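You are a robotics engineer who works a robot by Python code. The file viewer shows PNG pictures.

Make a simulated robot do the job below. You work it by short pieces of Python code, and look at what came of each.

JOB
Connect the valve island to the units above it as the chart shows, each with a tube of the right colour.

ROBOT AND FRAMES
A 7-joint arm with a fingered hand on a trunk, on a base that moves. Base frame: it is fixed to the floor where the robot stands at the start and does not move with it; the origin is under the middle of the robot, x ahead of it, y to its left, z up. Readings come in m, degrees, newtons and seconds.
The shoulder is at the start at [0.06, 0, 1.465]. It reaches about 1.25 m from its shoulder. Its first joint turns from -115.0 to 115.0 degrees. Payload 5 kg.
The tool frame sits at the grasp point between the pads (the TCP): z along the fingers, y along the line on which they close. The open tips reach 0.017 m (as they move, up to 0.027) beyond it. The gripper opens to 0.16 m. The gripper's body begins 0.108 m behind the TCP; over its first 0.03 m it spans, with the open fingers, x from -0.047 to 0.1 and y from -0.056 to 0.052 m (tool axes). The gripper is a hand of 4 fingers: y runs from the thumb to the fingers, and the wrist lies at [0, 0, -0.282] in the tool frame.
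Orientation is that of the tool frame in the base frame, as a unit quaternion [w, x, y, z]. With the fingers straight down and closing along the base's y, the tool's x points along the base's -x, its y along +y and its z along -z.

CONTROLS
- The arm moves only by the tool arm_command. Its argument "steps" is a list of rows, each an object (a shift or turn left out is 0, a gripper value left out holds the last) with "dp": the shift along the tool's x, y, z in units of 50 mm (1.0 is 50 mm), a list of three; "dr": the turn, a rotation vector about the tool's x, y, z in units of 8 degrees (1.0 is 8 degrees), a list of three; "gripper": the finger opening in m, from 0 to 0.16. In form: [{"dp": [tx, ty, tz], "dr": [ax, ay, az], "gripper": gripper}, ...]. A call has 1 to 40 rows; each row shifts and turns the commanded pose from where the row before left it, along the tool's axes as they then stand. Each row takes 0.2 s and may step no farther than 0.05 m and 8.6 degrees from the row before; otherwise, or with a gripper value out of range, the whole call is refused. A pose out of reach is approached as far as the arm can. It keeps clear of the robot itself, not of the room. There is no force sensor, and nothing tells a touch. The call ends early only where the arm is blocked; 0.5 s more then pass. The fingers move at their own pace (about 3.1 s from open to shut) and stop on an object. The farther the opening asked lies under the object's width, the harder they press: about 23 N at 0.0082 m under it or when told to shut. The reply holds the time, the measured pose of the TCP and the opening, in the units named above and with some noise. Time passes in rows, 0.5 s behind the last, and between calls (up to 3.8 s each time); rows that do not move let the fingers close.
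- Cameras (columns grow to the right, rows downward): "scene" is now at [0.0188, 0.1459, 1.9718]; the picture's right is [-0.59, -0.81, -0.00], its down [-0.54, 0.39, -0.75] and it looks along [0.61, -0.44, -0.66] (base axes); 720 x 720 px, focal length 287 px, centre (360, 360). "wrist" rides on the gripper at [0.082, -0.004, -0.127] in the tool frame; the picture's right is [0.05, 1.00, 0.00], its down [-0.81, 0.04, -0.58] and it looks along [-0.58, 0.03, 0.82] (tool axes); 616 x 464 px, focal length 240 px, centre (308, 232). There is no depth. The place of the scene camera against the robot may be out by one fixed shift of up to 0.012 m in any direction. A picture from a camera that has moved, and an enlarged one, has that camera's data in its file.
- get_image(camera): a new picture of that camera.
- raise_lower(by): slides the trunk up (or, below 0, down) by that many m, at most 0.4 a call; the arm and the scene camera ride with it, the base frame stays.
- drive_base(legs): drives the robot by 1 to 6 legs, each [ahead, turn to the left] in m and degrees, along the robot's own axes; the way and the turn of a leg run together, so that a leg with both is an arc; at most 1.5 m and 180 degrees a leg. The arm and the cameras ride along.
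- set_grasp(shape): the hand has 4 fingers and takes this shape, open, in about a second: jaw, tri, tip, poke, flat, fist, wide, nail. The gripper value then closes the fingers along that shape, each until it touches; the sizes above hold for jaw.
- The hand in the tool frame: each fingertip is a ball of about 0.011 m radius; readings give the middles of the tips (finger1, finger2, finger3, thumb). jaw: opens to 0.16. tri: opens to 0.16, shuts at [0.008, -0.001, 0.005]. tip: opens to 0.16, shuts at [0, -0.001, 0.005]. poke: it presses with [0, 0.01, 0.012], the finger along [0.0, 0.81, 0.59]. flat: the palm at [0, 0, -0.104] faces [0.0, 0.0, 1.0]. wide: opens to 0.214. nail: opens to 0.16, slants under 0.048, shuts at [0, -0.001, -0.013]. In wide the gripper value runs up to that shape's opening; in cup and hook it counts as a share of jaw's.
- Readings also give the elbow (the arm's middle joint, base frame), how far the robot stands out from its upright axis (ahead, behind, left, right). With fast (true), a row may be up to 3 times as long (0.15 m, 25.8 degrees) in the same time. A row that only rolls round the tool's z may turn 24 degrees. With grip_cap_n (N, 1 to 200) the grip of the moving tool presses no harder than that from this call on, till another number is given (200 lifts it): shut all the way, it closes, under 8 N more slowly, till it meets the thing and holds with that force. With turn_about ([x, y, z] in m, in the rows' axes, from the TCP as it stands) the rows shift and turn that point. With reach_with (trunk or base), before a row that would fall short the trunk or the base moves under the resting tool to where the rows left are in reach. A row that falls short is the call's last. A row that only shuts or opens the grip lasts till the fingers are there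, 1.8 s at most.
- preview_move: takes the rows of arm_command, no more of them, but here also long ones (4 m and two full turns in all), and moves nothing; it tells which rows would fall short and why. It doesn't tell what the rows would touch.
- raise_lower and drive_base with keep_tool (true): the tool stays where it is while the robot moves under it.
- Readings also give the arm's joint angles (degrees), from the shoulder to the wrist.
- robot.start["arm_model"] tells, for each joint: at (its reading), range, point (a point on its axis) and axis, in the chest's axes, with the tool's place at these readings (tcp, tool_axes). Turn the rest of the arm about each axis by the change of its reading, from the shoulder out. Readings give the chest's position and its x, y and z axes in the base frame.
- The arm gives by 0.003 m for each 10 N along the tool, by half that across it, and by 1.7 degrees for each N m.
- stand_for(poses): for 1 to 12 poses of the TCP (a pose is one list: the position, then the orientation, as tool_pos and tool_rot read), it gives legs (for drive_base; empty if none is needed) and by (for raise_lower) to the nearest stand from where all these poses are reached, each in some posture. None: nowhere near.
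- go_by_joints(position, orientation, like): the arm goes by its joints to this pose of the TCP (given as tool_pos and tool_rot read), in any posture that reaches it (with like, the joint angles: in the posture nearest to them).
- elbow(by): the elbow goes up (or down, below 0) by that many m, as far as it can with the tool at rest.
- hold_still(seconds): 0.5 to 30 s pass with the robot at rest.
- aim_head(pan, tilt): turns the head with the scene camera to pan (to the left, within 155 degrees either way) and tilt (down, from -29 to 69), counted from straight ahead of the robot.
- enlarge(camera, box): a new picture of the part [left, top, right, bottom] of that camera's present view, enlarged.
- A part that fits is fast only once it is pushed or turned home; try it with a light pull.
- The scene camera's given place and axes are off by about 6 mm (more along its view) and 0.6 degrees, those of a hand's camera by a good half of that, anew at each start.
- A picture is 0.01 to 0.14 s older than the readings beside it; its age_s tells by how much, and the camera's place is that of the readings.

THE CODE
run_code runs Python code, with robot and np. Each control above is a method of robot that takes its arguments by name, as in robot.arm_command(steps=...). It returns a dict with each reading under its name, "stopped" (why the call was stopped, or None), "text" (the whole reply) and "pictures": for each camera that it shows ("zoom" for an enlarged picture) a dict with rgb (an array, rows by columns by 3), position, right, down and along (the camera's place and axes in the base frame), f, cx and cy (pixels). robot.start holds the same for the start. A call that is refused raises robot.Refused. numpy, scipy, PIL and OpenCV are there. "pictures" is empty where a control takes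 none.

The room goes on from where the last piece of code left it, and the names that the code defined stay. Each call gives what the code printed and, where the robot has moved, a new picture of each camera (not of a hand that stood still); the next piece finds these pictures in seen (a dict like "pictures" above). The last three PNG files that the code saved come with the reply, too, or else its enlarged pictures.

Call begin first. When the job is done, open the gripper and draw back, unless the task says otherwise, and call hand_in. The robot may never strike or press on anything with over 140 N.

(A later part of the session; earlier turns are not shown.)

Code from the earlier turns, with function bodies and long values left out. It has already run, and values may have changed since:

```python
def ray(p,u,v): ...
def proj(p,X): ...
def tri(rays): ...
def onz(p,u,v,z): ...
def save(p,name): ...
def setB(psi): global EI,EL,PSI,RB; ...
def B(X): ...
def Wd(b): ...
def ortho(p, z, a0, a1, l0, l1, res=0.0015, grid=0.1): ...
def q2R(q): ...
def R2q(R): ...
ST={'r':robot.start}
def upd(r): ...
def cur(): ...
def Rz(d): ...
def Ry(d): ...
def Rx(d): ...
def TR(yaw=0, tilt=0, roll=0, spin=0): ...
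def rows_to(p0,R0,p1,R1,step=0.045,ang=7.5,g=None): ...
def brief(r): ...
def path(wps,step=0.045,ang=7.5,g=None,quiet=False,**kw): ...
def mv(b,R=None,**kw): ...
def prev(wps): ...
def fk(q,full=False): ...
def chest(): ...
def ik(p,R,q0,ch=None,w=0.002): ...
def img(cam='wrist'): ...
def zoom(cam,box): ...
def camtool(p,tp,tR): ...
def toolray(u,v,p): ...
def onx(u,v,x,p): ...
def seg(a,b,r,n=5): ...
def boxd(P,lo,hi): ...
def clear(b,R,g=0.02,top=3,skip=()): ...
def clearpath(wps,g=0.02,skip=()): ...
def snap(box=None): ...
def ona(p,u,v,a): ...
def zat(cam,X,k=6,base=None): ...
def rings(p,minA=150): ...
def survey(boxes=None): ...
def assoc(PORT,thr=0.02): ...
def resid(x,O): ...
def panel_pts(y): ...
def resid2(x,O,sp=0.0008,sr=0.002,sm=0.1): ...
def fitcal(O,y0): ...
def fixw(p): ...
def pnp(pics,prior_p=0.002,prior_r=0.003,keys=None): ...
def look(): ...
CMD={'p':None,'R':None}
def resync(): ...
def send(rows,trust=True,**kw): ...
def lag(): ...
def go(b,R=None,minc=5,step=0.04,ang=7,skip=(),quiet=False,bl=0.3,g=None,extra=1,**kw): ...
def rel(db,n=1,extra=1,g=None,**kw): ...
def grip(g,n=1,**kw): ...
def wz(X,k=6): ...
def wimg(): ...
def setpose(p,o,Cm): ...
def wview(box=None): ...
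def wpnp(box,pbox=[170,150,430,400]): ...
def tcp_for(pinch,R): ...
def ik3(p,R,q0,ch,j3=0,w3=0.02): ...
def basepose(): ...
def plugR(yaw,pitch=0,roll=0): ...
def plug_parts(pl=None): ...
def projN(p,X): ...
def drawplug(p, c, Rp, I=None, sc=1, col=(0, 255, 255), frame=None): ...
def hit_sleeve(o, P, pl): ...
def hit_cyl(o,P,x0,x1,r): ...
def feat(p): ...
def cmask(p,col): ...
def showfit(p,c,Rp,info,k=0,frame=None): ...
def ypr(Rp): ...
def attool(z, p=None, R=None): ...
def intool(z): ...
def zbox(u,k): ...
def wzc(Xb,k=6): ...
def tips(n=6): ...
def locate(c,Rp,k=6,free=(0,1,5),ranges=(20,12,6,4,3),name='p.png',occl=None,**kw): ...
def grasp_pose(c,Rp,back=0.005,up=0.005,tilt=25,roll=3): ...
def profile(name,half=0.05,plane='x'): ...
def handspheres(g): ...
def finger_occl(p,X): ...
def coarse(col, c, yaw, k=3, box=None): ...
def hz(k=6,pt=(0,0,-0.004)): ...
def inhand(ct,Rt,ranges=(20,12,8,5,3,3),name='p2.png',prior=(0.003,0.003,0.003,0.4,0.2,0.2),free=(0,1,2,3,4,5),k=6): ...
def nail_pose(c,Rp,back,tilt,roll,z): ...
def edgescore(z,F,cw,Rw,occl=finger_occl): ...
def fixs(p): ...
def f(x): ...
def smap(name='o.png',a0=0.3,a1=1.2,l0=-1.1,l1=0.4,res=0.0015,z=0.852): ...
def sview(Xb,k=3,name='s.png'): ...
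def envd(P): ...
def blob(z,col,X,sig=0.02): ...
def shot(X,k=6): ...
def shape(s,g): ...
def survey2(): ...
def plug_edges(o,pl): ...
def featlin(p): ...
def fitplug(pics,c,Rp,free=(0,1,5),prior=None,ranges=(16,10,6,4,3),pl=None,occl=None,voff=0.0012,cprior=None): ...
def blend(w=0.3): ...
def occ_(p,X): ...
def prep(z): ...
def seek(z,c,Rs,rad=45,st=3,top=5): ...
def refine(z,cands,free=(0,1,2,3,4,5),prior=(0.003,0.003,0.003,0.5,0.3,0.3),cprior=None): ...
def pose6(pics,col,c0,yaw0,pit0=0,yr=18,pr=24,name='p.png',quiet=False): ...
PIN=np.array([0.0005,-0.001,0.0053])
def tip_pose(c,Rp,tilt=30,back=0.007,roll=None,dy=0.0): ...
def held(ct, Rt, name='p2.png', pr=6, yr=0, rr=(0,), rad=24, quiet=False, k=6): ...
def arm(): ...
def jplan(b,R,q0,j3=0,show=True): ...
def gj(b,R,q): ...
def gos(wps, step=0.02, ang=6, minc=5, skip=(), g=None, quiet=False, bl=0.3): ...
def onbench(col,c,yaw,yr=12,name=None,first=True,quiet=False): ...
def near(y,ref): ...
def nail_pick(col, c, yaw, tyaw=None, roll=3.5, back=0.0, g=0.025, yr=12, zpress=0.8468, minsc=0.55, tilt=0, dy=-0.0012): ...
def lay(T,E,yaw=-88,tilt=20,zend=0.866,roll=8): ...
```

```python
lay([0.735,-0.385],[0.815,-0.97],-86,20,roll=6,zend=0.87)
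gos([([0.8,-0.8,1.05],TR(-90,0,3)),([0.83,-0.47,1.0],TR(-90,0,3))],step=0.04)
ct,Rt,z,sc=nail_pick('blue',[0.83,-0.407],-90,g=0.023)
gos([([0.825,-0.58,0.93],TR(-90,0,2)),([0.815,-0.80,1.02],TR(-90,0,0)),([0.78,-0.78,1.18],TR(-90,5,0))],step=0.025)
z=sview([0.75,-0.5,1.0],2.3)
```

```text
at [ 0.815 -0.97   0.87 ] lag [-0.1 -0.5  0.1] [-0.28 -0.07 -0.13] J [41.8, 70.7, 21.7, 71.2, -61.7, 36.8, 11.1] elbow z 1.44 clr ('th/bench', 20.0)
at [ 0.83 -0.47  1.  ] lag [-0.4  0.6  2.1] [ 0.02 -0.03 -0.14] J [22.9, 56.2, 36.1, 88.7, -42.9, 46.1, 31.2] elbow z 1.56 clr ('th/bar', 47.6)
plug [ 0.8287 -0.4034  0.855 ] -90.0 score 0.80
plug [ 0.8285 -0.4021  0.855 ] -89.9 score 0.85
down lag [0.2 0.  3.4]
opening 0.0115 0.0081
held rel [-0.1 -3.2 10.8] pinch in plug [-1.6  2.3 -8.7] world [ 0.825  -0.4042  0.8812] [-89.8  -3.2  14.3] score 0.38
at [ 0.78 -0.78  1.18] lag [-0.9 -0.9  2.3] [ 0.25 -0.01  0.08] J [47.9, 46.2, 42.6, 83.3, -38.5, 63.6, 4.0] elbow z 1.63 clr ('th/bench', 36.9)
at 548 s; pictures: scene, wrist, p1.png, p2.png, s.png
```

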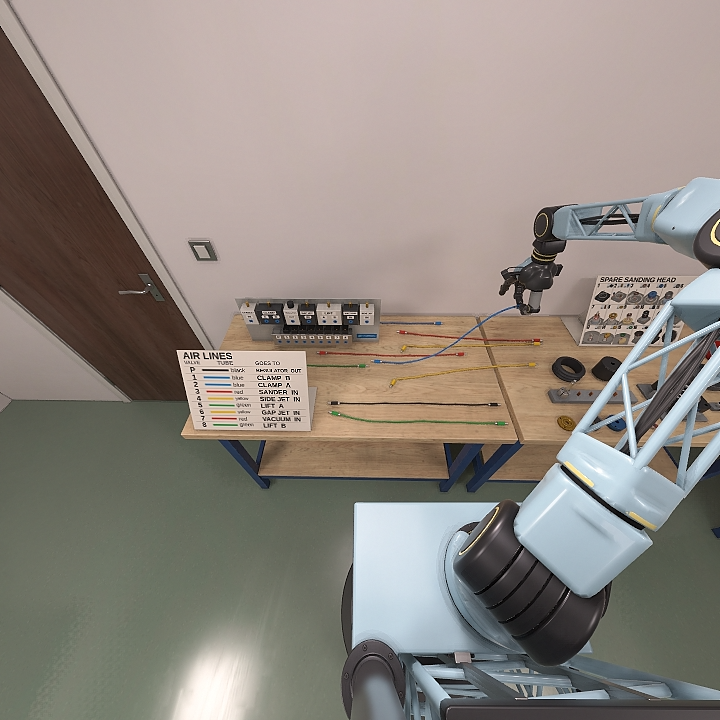

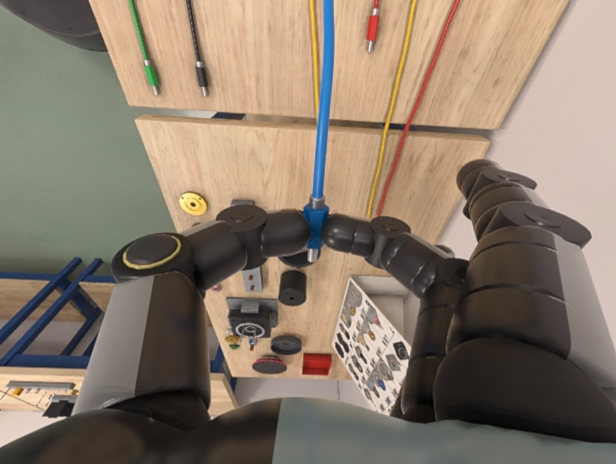

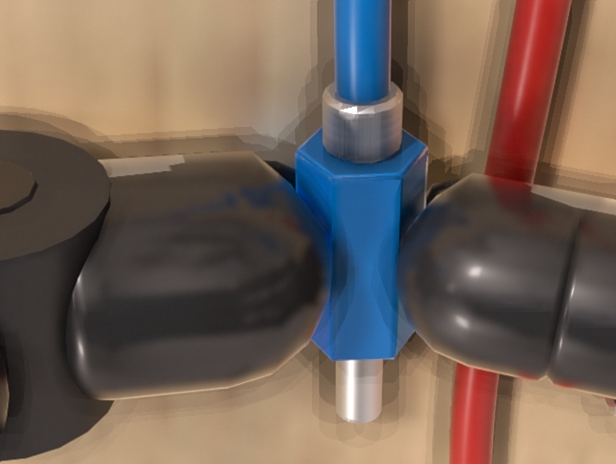

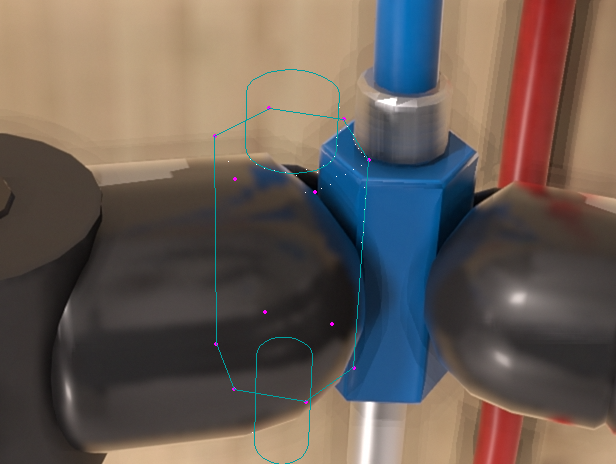

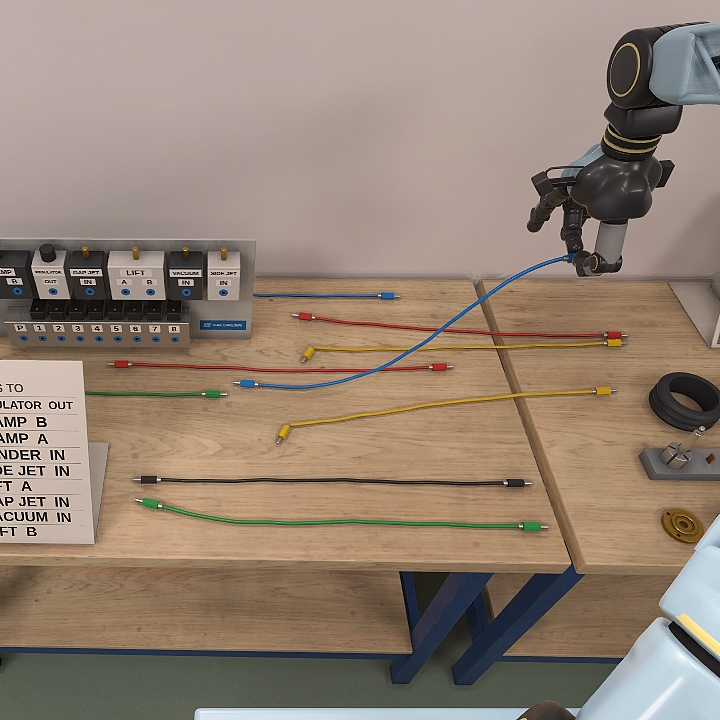

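```python
def hang_to(T,yaw=-90,z=1.48,wait=3):
    d=plugR(yaw)[:,0]*0.088
    go([T[0]+d[0],T[1]+d[1],z],TR(yaw,20,0),step=0.01,quiet=True);upd(robot.hold_still(seconds=wait))
gos([([0.76,-0.6,1.38],TR(-90,15,0)),([0.74,-0.46,1.50],TR(-90,20,0))],step=0.02,quiet=True)
hang_to([0.665,-0.32]);lay([0.665,-0.32],[0.73,-0.905],-85,15,roll=4,zend=0.868)
import inspect
def held_nail(Rt,name='p2.png',x=0.0):
    ft=np.array(ST['r']['fingertips']);ct=np.array([x,(ft[1,1]+ft[3,1])/2+0.0005,-0.001])
    return held(ct,Rt,name,pr=6,yr=4,rad=36)
_held=held
def held(ct,Rt,name='p2.png',**kw):
    ft=np.array(ST['r']['fingertips']);ct=np.array(ct,float);ym=(ft[1,1]+ft[3,1])/2+0.0005
    if abs(ct[1]-ym)>0.002: ct[1]=ym
    return _held(ct,Rt,name,**kw)
gos([([0.78,-0.7,1.05],TR(-90,0,3)),([0.79,-0.33,1.0],TR(-90,0,3))],step=0.04)
print(clear([0.793,-0.258,0.847],TR(-90,0,3.5),0.025,3,skip=('bench',)))
smap(l0=-1.2,l1=0.1,a0=0.4,a1=1.2,res=0.0012)
```

```text
at [ 0.73  -0.905  0.868] lag [-1.3 -0.1 -0.2] [-0.14  0.04 -0.16] J [46.2, 64.1, 24.4, 89.2, -67.4, 33.6, 18.6] elbow z 1.49 clr ('th/bench', 18.9)
Traceback (most recent call last):
  File "code74", line 16, in <module>
    gos([([0.78,-0.7,1.05],TR(-90,0,3)),([0.79,-0.33,1.0],TR(-90,0,3))],step=0.04)
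    ~~~^^^^^^^^^^^^^^^^^^^^^^^^^^^^^^^^^^^^^^^^^^^^^^^^^^^^^^^^^^^^^^^^^^^^^^^^^^^
  File "code64", line 6, in gos
    if w[1]<minc: raise Exception('clearance %s'%(w,))
                  ^^^^^^^^^^^^^^^^^^^^^^^^^^^^^^^^^^^^
Exception: clearance ('f1/units', -18.1)
at 572 s; pictures: scene, wrist
```

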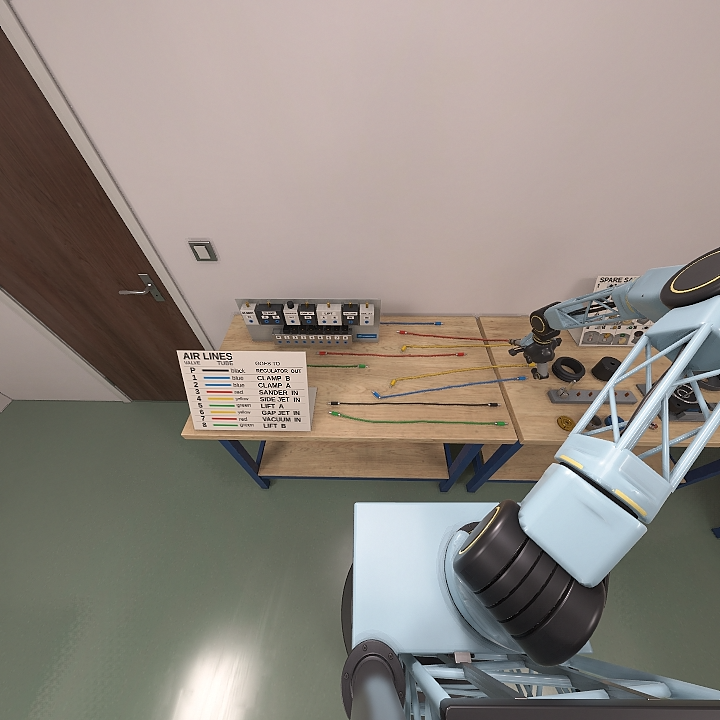

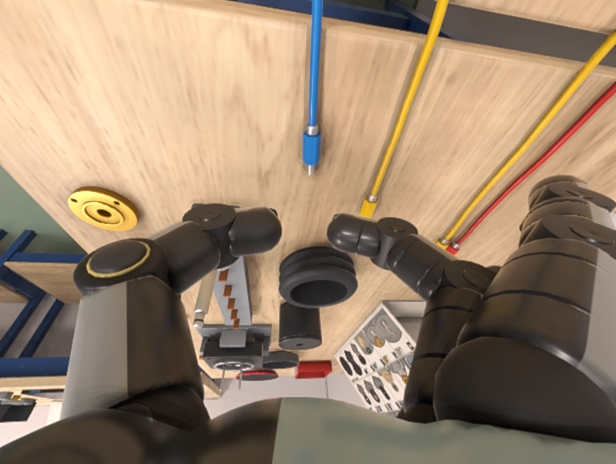

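```python
gos([([0.76,-0.75,1.0],TR(-90,0,3)),([0.785,-0.45,0.92],TR(-90,0,3.5)),([0.79,-0.3,0.91],TR(-90,0,3.5))],step=0.035)
print(clear([0.793,-0.258,0.847],TR(-90,0,3.5),0.025,3,skip=('bench',)),clear([0.793,-0.258,0.91],TR(-90,0,3.5),0.025,3,skip=('bench',)))
ct,Rt,z,sc=nail_pick('green',[0.793,-0.26],-90)
gos([([0.79,-0.40,0.90],TR(-90,0,2)),([0.79,-0.62,0.95],TR(-90,0,2)),([0.79,-0.85,1.04],TR(-90,0,0)),([0.79,-0.82,1.2],TR(-90,5,0))],step=0.025)
z=sview([0.75,-0.5,1.0],2.3)
```

```text
at [ 0.79 -0.3   0.91] lag [-0.2  0.3 -1.4] [-0.27  0.11  0.17] J [9.0, 63.1, 34.5, 89.9, -52.2, 40.8, 51.3] elbow z 1.51 clr ('f1/panel', 13.8)
[('f1/island', 1.9), ('f1/panel', 10.8), ('f3/panel', 10.8)] [('f1/island', 1.9), ('f1/panel', 10.8), ('f3/panel', 10.8)]
Traceback (most recent call last):
  File "code75", line 4, in <module>
    ct,Rt,z,sc=nail_pick('green',[0.793,-0.26],-90)
               ~~~~~~~~~^^^^^^^^^^^^^^^^^^^^^^^^^^^
  File "code66", line 20, in nail_pick
    R=TR(tyaw,tilt,roll);go([c[0],c[1],0.91],R,quiet=True,step=0.035)
                         ~~^^^^^^^^^^^^^^^^^^^^^^^^^^^^^^^^^^^^^^^^^^
  File "code20", line 30, in go
    if w[1]<minc: raise Exception('clearance %s'%(w,))
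                  ^^^^^^^^^^^^^^^^^^^^^^^^^^^^^^^^^^^^
Exception: clearance ('f1/island', 3.9)
at 577 s; pictures: scene, wrist
```

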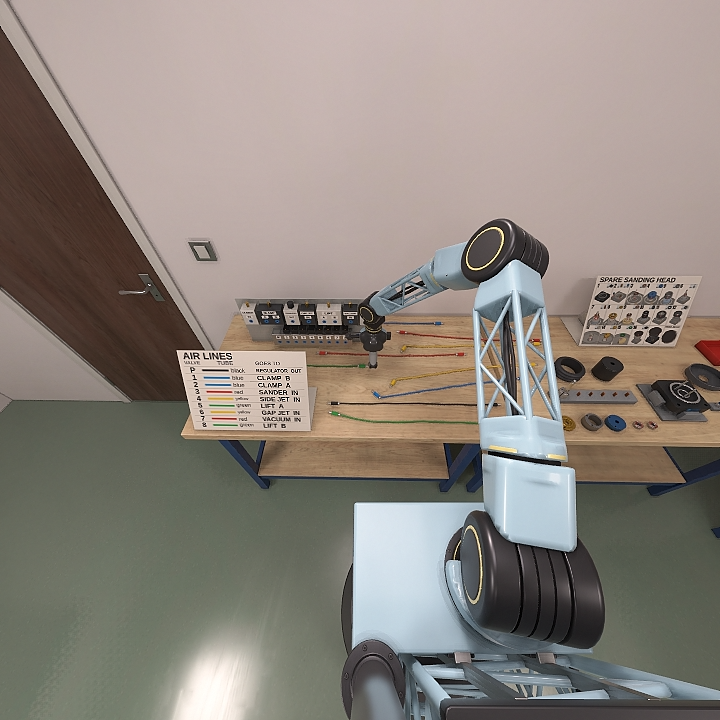

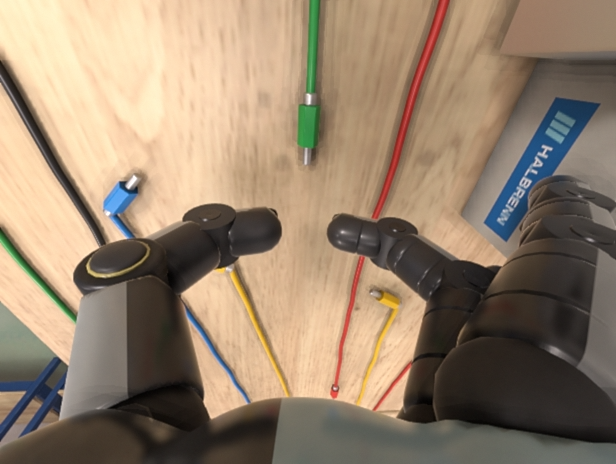

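```python
def nail_pick(col,c,yaw,tyaw=None,roll=3.5,back=0.0,g=0.025,yr=12,zpress=0.8472,minsc=0.55,tilt=0,dy=-0.0012,dyaw=0,zh=0.91):
    tyaw=yaw if tyaw is None else tyaw
    if ST['r']['shape']!='nail': shape('nail',g)
    elif abs(ST['r']['opening']-g)>0.003: grip(g,2,grip_cap_n=200)
    R=TR(tyaw+dyaw,tilt,roll);go([c[0],c[1],zh],R,quiet=True,step=0.035)
    c,Rp,s=onbench(col,c,yaw,yr,name='p0.png')
    if s<minsc: raise Exception('poor fit')
    def pose(c,Rp,z):
        y=ypr(Rp)[0];ty=min((near(y,tyaw),near(y+180,tyaw)),key=lambda t:abs(t-tyaw));R=TR(ty+dyaw,tilt,roll)
        b=c-back*plugR(y)[:,0]-RB.T@R@np.array([0.0005,dy,-0.005]);b[2]=z;return b,R
    go(*pose(c,Rp,0.872),bl=0,minc=1,step=0.02,quiet=True)
    c,Rp,s=onbench(col,c,ypr(Rp)[0],3,first=False,name='p0.png')
    if s<minsc-0.1: raise Exception('poor fit')
    go(*pose(c,Rp,zpress),bl=0,minc=1,step=0.008,skip=('bench',),quiet=True)
    L=lag()[0]
    ct=CMD['R'].T@(Wd(c)-CMD['p'])+[0,-0.002,0.003];Rt=CMD['R'].T@RB@Rp
    if dyaw: Rt=CMD['R'].T@RB@Rz(dyaw)@Rp
    r=grip(0.0,1,grip_cap_n=5)
    if r['opening']>0.0095: r=grip(0.0,1)
    o1=r['opening'];save(hz(5),'p1.png')
    rel([0,0,0.008],n=2,extra=0);rel([0,0,0.024],n=3,extra=1)
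    r=grip(0.0,1,grip_cap_n=16);print('down lag',L,'opening',o1,r['opening'])
    ct[2]=-0.001
    return held(ct,Rt,'p2.png',pr=6,yr=4,rad=36)
ct,Rt,z,sc=nail_pick('green',[0.793,-0.263],-90,dyaw=-6,back=-0.002)
gos([([0.79,-0.40,0.90],TR(-92,0,2)),([0.79,-0.62,0.95],TR(-90,0,2)),([0.79,-0.85,1.04],TR(-90,0,0)),([0.79,-0.82,1.2],TR(-90,5,0))],step=0.025)
z=sview([0.75,-0.5,1.0],2.3)
```

```text
plug [ 0.7938 -0.2571  0.855 ] -90.3 score 0.79
plug [ 0.7943 -0.2578  0.855 ] -90.3 score 0.82
down lag [0.1 0.7 0.9] opening 0.0092 0.0019
held rel [ 0.1  1.  -3.7] pinch in plug [ 1.4  2.5 -6.6] world [ 0.7928 -0.258   0.8804] [-96.2   1.   -0.2] score 0.60
Traceback (most recent call last):
  File "code76", line 27, in <module>
    gos([([0.79,-0.40,0.90],TR(-92,0,2)),([0.79,-0.62,0.95],TR(-90,0,2)),([0.79,-0.85,1.04],TR(-90,0,0)),([0.79,-0.82,1.2],TR(-90,5,0))],step=0.025)
    ~~~^^^^^^^^^^^^^^^^^^^^^^^^^^^^^^^^^^^^^^^^^^^^^^^^^^^^^^^^^^^^^^^^^^^^^^^^^^^^^^^^^^^^^^^^^^^^^^^^^^^^^^^^^^^^^^^^^^^^^^^^^^^^^^^^^^^^^^^^^^^^^
  File "code64", line 6, in gos
    if w[1]<minc: raise Exception('clearance %s'%(w,))
                  ^^^^^^^^^^^^^^^^^^^^^^^^^^^^^^^^^^^^
Exception: clearance ('f1/panel', 4.3)
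at 584 s; pictures: scene, wrist, p0.png, p1.png, p2.png
```

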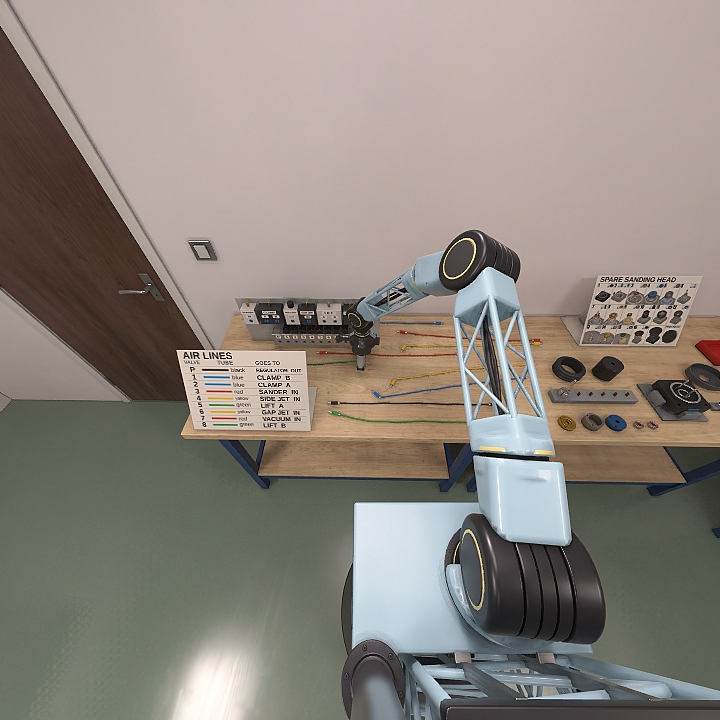

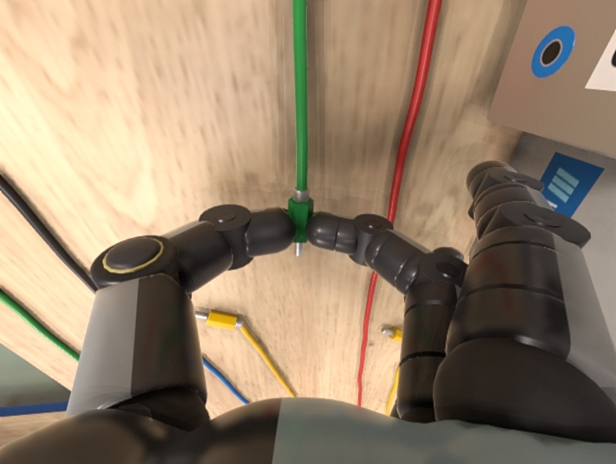

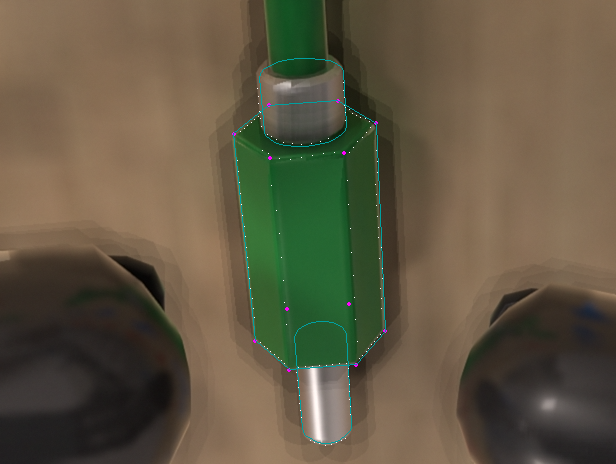

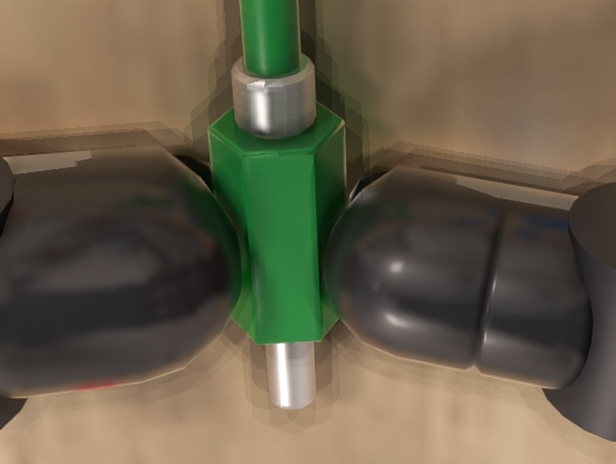

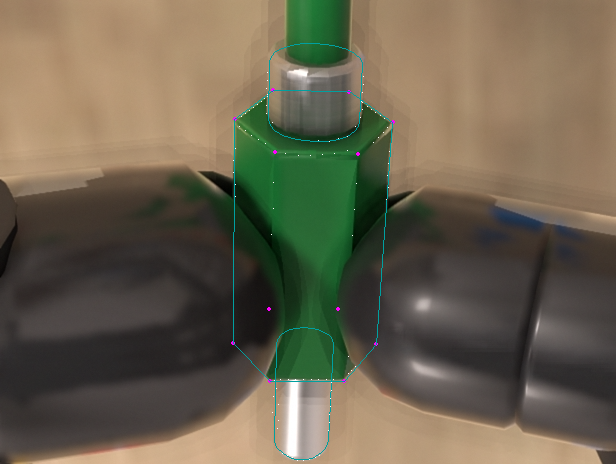

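```python
_hs2=handspheres
IDLE={'v':None}
def handspheres(g):
    S,N=_hs2(g);keep=[i for i,n in enumerate(N) if n not in('f1','f3')];S=list(S[keep]);N=[N[i] for i in keep]
    ft=np.array(ST['r']['fingertips'])
    for x,n,k in((0.03,'f1',0),(-0.03,'f3',2)):
        opts=[ft[k,1:]] if IDLE['v'] is None else IDLE['v']
        if IDLE['v'] is None and g>0.017: opts=opts+[np.array([0.125,-0.0145])]
        for t in opts:
            m=np.array([0.04,-0.108]);d=np.array(t)-m;nn=np.array([d[1],-d[0]])/np.linalg.norm(d)
            pip=m+0.48*d+0.006*nn;dip=m+0.79*d+0.005*nn
            l=seg([x,*t],[x,*dip],0.0108,3)+seg([x,*dip],[x,*pip],0.012,4)+seg([x,*pip],[x,*m],0.0135,5);S+=l;N+=[n]*len(l)
    return np.array(S),N
gos([([0.785,-0.40,0.90],TR(-92,0,2)),([0.79,-0.62,0.95],TR(-90,0,2)),([0.79,-0.85,1.04],TR(-90,0,0)),([0.79,-0.82,1.2],TR(-90,5,0))],step=0.025)
z=sview([0.75,-0.5,1.0],2.3)
```

```text
at [ 0.79 -0.82  1.2 ] lag [0.5 0.1 1. ] [ 0.26 -0.02 -0.14] J [50.4, 48.8, 45.7, 77.6, -40.5, 68.2, 1.5] elbow z 1.62 clr ('f1/island', 25.5)
at 591 s; pictures: scene, wrist, s.png
```

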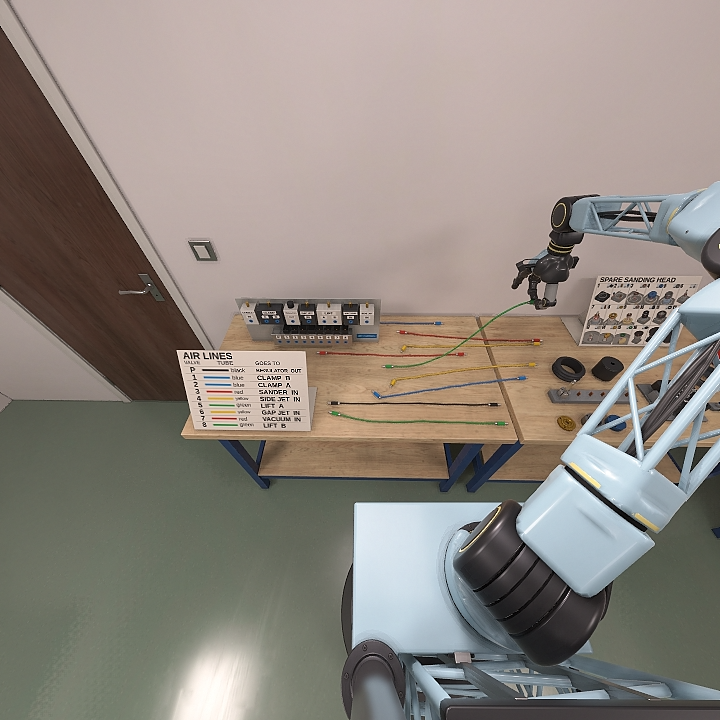

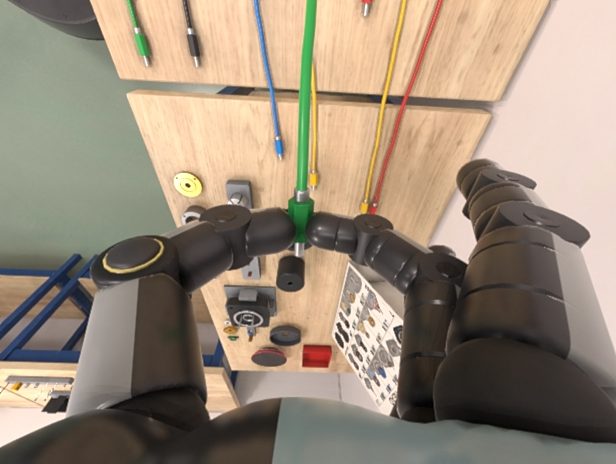

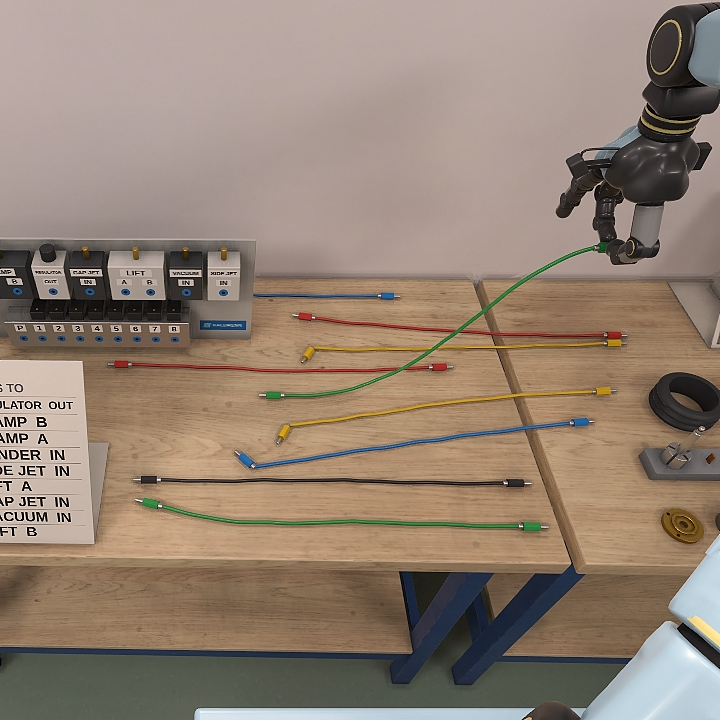

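```python
gos([([0.78,-0.68,1.38],TR(-90,15,0)),([0.78,-0.55,1.50],TR(-90,20,0))],step=0.02,quiet=True)
hang_to([0.785,-0.41]);lay([0.785,-0.41],[0.865,-1.0],-84,25,roll=6,zend=0.872)
gos([([0.75,-0.85,1.08],TR(-90,0,3)),([0.54,-0.76,1.0],TR(-90,0,3))],step=0.04)
ct,Rt,z,sc=nail_pick('green',[0.535,-0.77],-90)
gos([([0.54,-0.76,1.0],TR(-90,0,0)),([0.56,-0.68,1.22],TR(-90,5,0))],step=0.025)
z=sview([0.7,-0.5,1.0],2.3)
```

```text
at [ 0.865 -1.     0.872] lag [ 1.8 -0.1 -2.3] [ 0.15 -0.51  0.08] J [42.4, 77.1, 28.7, 59.7, -70.4, 43.3, 9.3] elbow z 1.39 clr ('f1/bench', 5.5)
at [ 0.54 -0.76  1.  ] lag [ 0.7 -1.1 -0.2] [-0.01  0.14  0.11] J [66.0, 44.1, 41.3, 123.1, -57.3, 31.0, 19.2] elbow z 1.65 clr ('th/ring', 52.9)
plug [ 0.5322 -0.7618  0.855 ] -91.1 score 0.80
plug [ 0.5339 -0.7613  0.855 ] -90.9 score 0.81
down lag [-2.3  1.4  0.8] opening 0.009 0.0038
held rel [-0.2  2.9 -4.7] pinch in plug [-2.   2.3 -6.7] world [ 0.5325 -0.7628  0.8807] [-91.3   2.9  -1.2] score 0.67
at [ 0.56 -0.68  1.22] lag [-0.8  0.   1.4] [ 0.1  -0.03  0.02] J [71.9, 24.2, 62.3, 120.6, -34.2, 51.9, 11.7] elbow z 1.76 clr ('f3/bench', 34.1)
at 629 s; pictures: scene, wrist, p1.png, p2.png, s.png
```

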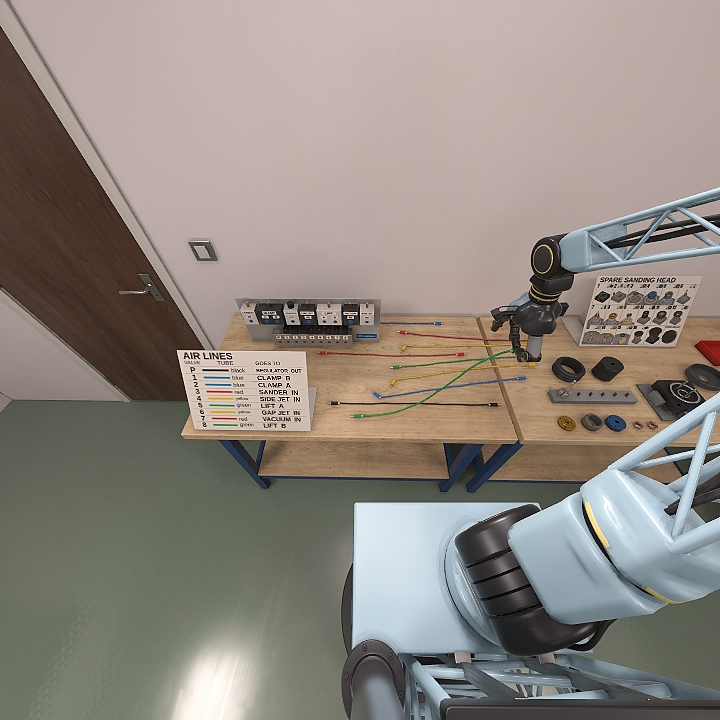

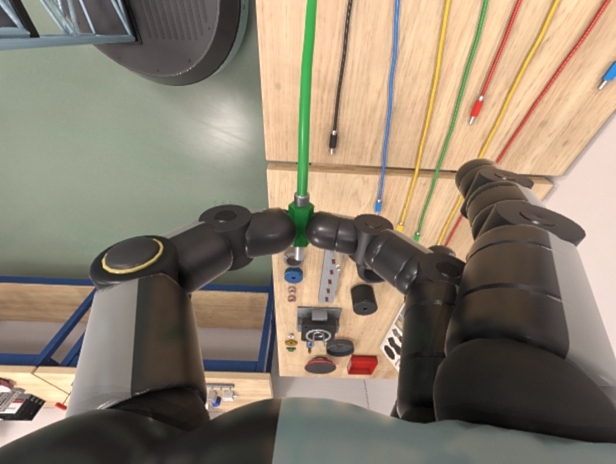

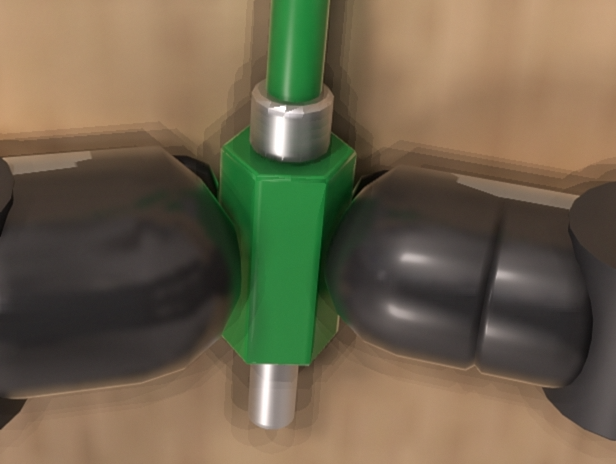

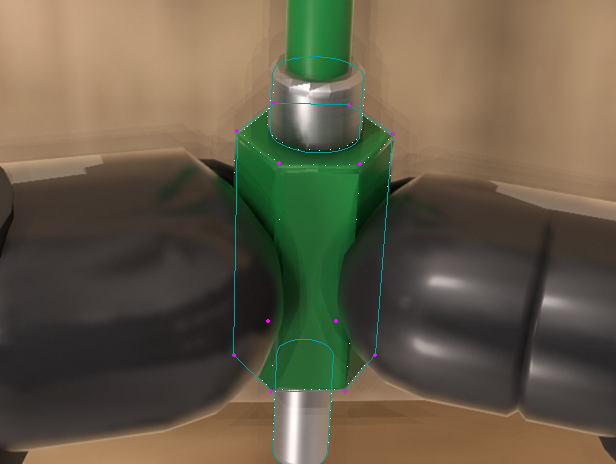

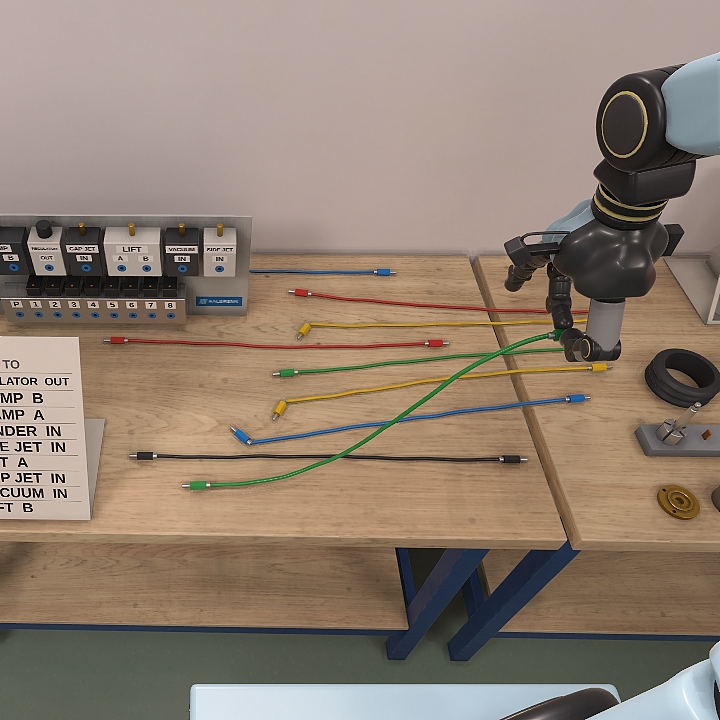

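```python
gos([([0.56,-0.5,1.40],TR(-90,15,0)),([0.57,-0.46,1.50],TR(-90,20,0))],step=0.02,quiet=True)
upd(robot.hold_still(seconds=2))
hang_to([0.83,-0.47],z=1.49);lay([0.83,-0.47],[0.90,-1.05],-80,30,roll=9,zend=0.875)
go([0.75,-0.85,1.1],TR(-90,0,3))
smap(l0=-1.2,l1=0.1,a0=0.4,a1=1.2,res=0.0012)
```

```text
Traceback (most recent call last):
  File "code79", line 4, in <module>
    hang_to([0.83,-0.47],z=1.49);lay([0.83,-0.47],[0.90,-1.05],-80,30,roll=9,zend=0.875)
                                 ~~~^^^^^^^^^^^^^^^^^^^^^^^^^^^^^^^^^^^^^^^^^^^^^^^^^^^^
  File "code72", line 6, in lay
    gos(wps,minc=2)
    ~~~^^^^^^^^^^^^
  File "code64", line 6, in gos
    if w[1]<minc: raise Exception('clearance %s'%(w,))
                  ^^^^^^^^^^^^^^^^^^^^^^^^^^^^^^^^^^^^
Exception: clearance ('th/ring', -15.9)
at 645 s; pictures: scene, wrist
```

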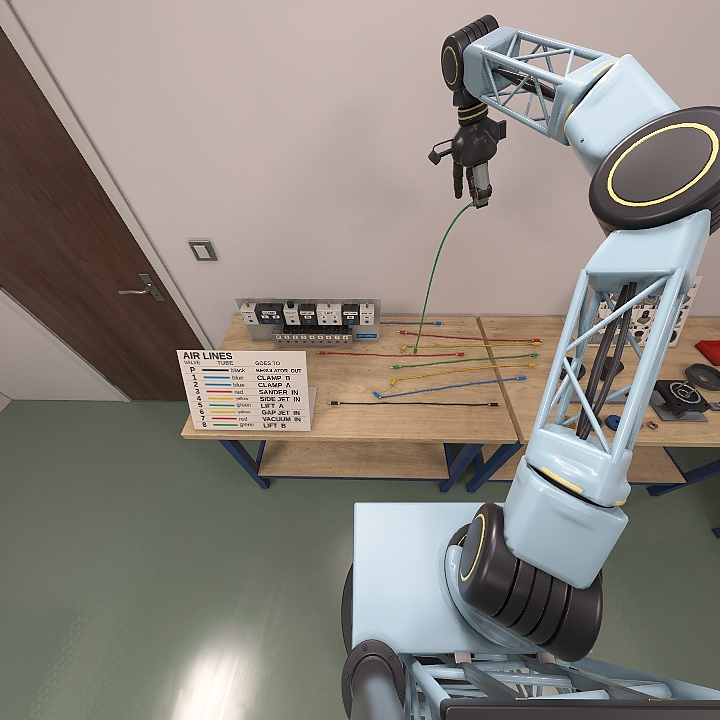

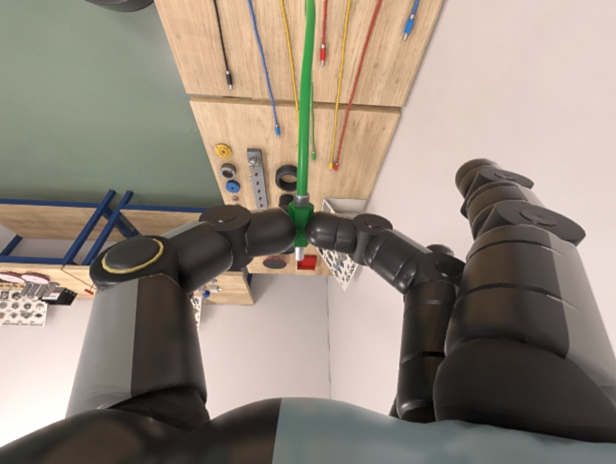

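```python
hang_to([0.83,-0.435],z=1.485,wait=2);lay([0.83,-0.435],[0.905,-1.015],-86,28,roll=9,zend=0.876)
go([0.75,-0.85,1.1],TR(-90,0,3))
smap(l0=-1.2,l1=0.1,a0=0.4,a1=1.2,res=0.0012)
```

```text
at [ 0.905 -1.015  0.876] lag [ 1.  -2.7  1.3] [ 0.14 -0.11 -0.03] J [43.3, 83.8, 39.4, 50.2, -82.2, 49.5, 11.5] elbow z 1.34 clr ('f1/bench', 14.4)
at [ 0.75 -0.85  1.1 ] lag [1.2 0.5 1.2] [-0.44 -0.25  0.  ] J [64.1, 60.1, 59.7, 86.2, -55.8, 62.9, 7.6] clr ('th/ring', 48.1)
at 663 s; pictures: scene, wrist, o.png
```

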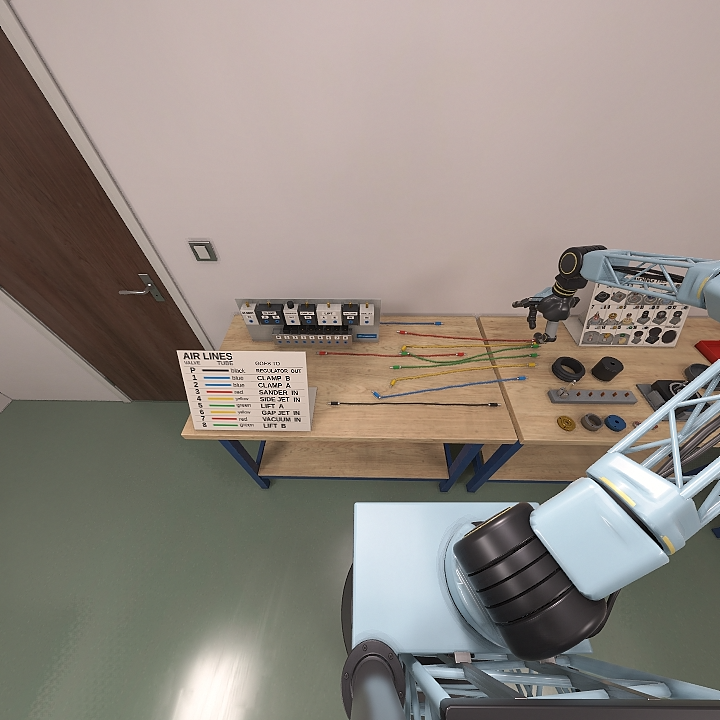

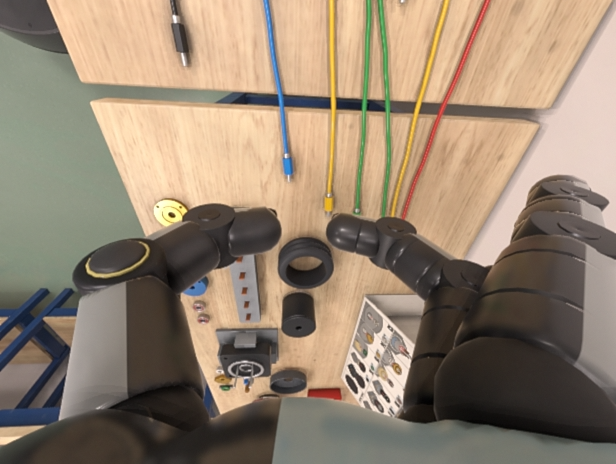

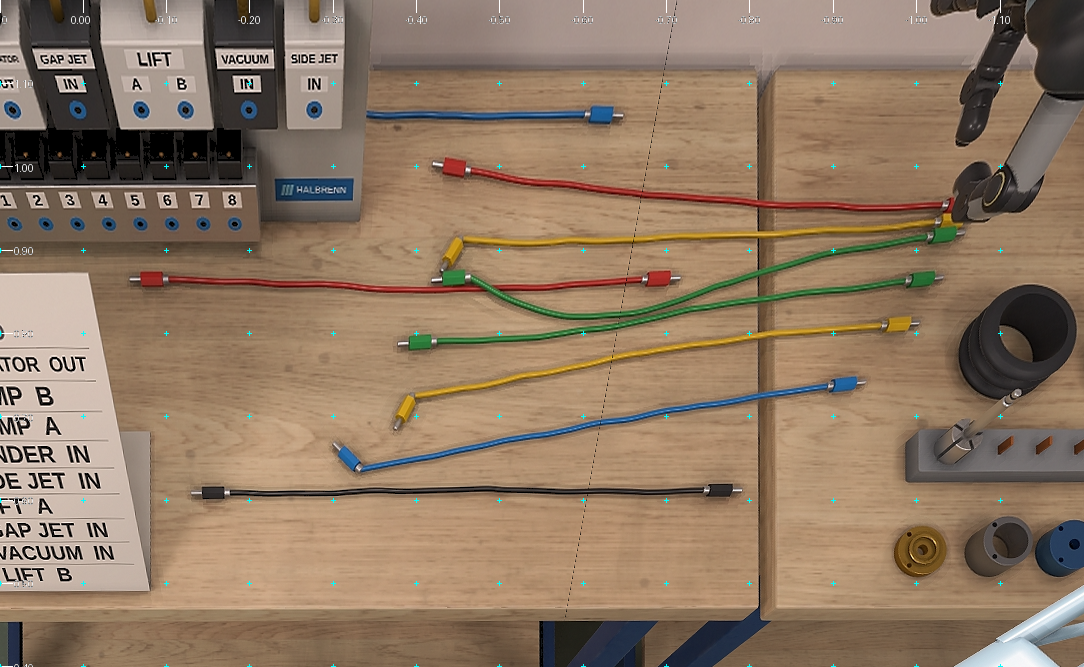

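```python
def elbow_up(by=0.2):
    r=upd(robot.elbow(by=by));print('elbow',r['stopped'],r['joint angles'],B(r['elbow']),lag()[0])
    if np.linalg.norm(lag()[0])>4: resync()
elbow_up()
go([0.62,-0.77,1.0],TR(-90,0,3),quiet=True)
ct,Rt,z,sc=nail_pick('black',[0.612,-0.762],-90)
```

```text
elbow None [39.4, 44.7, 15.4, 86.2, -12.8, 47.8, -19.3] [ 0.3709 -0.7193  1.641 ] [ 2.2  1.8 -0.8]
plug [ 0.6125 -0.7594  0.855 ] -90.1 score 0.69
plug [ 0.6124 -0.7583  0.855 ] -90.2 score 0.70
down lag [-2.5  0.8  3. ] opening 0.0089 0.0033
held rel [-0.2  1.2 -5.9] pinch in plug [-1.4  3.1 -7.3] world [ 0.6104 -0.7595  0.8813] [-90.5   1.2  -2.4] score 0.59
at 674 s; pictures: scene, wrist, p0.png, p1.png, p2.png
```

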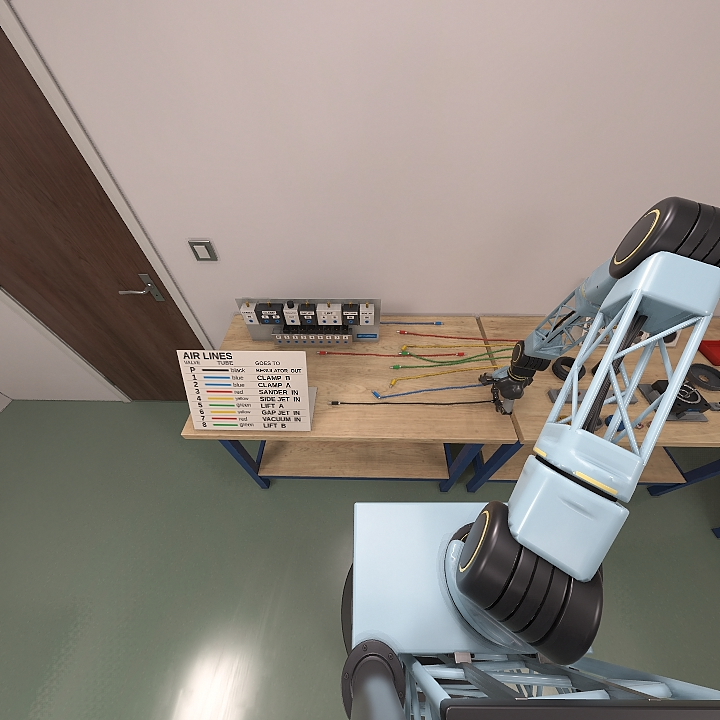

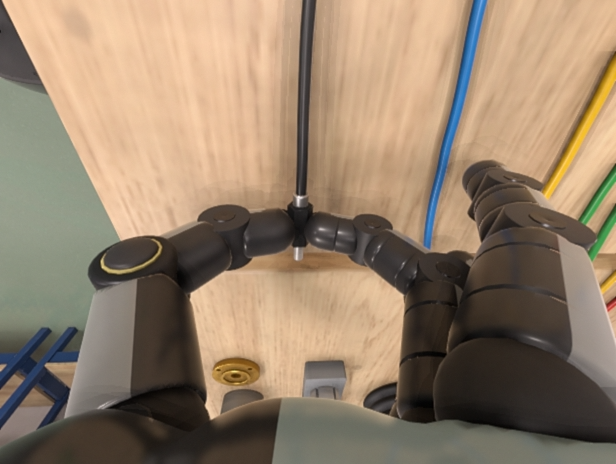

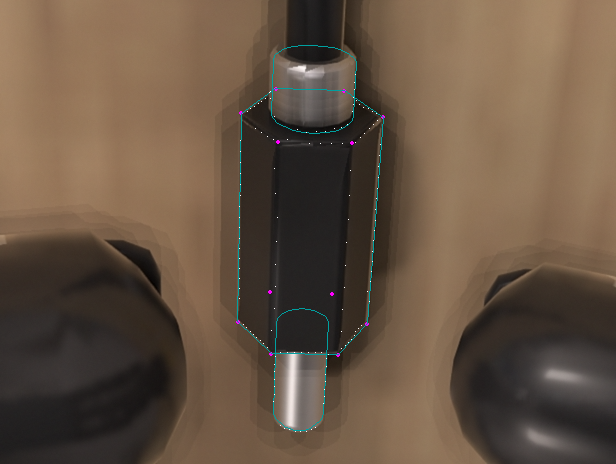

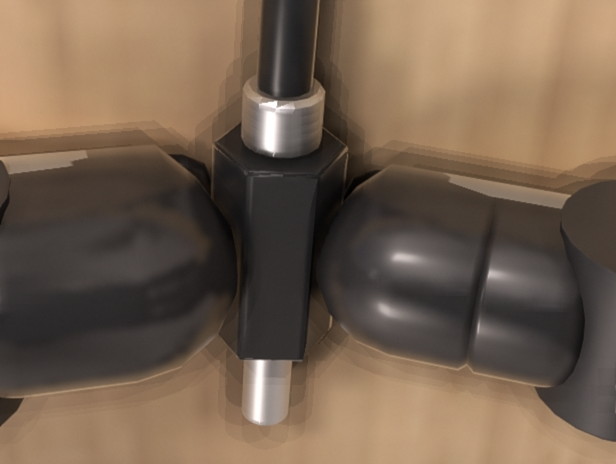

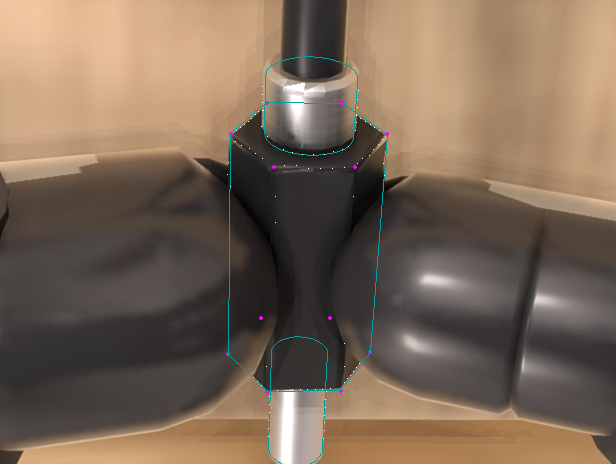

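```python
def stage(l,yaw=-180,a=0.449,via=None):
    wps=list(via or [])
    wps+=[([a+0.005,l,0.91],TR(yaw,0,10)),([a+0.003,l,0.856],TR(yaw,0,12))]
    gos(wps,step=0.02,minc=0,quiet=True)
    c=B(CMD['p'])+plugR(yaw)[:,0]*0.002
    grip(0.028,2,grip_cap_n=200);rel([0,0,0.06],n=4,extra=0)
    return np.array([c[0],c[1],0.847])
def look_edge(col,c0,yaw,tilt=30,roll=10,pit=-14):
    go([c0[0]+0.01,c0[1],0.93],TR(yaw,0,5),quiet=True)
    if ST['r']['shape']!='tip': shape('tip',0.026)
    upd(robot.hold_still(seconds=0.5))
    z=shot(c0,3);u=blob(z,col,c0,0.025);o,d=ray(z,*u);c0=B(o+d*(0.847-o[2])/d[2])
    za=shot(c0);c,Rp,s=pose6([za],col,c0,yaw,pit,yr=30,pr=18,name='p0.png')
    return za,c,Rp,s
def tip_grasp(col,za,c,Rp,tilt=30,roll=10,back=0.007):
    y,p,r=ypr(Rp)
    for ro in (roll,roll-3,roll-6,roll-9):
        b,R=tip_pose(c,Rp,tilt,back,ro)
        if clear(b,R,0.026,1)[0][1]>1.5: break
    go(b-0.028*(RB.T@R)[:,2],R,bl=0,minc=0,step=0.02,quiet=True)
    zb=shot(c);c,Rp,s=pose6([za,zb],col,c,y,p,yr=6,pr=6,name='p0.png',quiet=True);print('plug',c,ypr(Rp),'score %.2f'%s,'roll',ro)
    b,R=tip_pose(c,Rp,tilt,back,ro);go(b,R,bl=0,minc=-1,step=0.01,quiet=True)
    zd=shot(c);s,c2,Rp2,info=refine(zd,seek(zd,c,[Rp],rad=24))
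    d=c-B(zd['position']);d/=np.linalg.norm(d);e=c2-c;c=c+e-0.7*d*(e@d)
    ct=CMD['R'].T@(Wd(c)-CMD['p']);Rt=CMD['R'].T@RB@Rp2;q=Rt.T@(PIN-ct);print('before closing',np.round(q*1000,1),'score %.2f'%s)
    if abs(q[0]+back)>0.0012 or abs(q[2])>0.001 or abs(q[1])>0.002:
        b,R=tip_pose(c,Rp,tilt,back,ro);go(b,R,bl=0,minc=-1,step=0.01,quiet=True);ct=CMD['R'].T@(Wd(c)-CMD['p'])
    save(shot(c),'p1.png')
    r=grip(0.0,1,grip_cap_n=10);o1=r['opening']
    r=rel([0,0,0.035],n=3,grip_cap_n=200,extra=3);print('opening',o1,r['opening'])
    return held(ct,Rt,'p2.png',pr=9,yr=4,rr=(-30,-20,-10,0,10,20),rad=36)
c0=stage(-0.63,-185,via=[([0.58,-0.72,0.95],TR(-115,0,3)),([0.5,-0.66,0.95],TR(-160,0,6))])
za,c,Rp,s=look_edge('black',c0,-180);arm()
```

```text
view [ 0.4473 -0.6414  0.845 ] [-153.9   -7.9    7.5] score 0.78
pose [ 0.4473 -0.6414  0.845 ] [-153.9   -7.9    7.5]
J [10.4, 40.0, -7.6, 138.8, 29.9, 0.0, 45.1] elbow [ 0.4157 -0.5487  1.6705]
at 688 s; pictures: scene, wrist, p0.png
```

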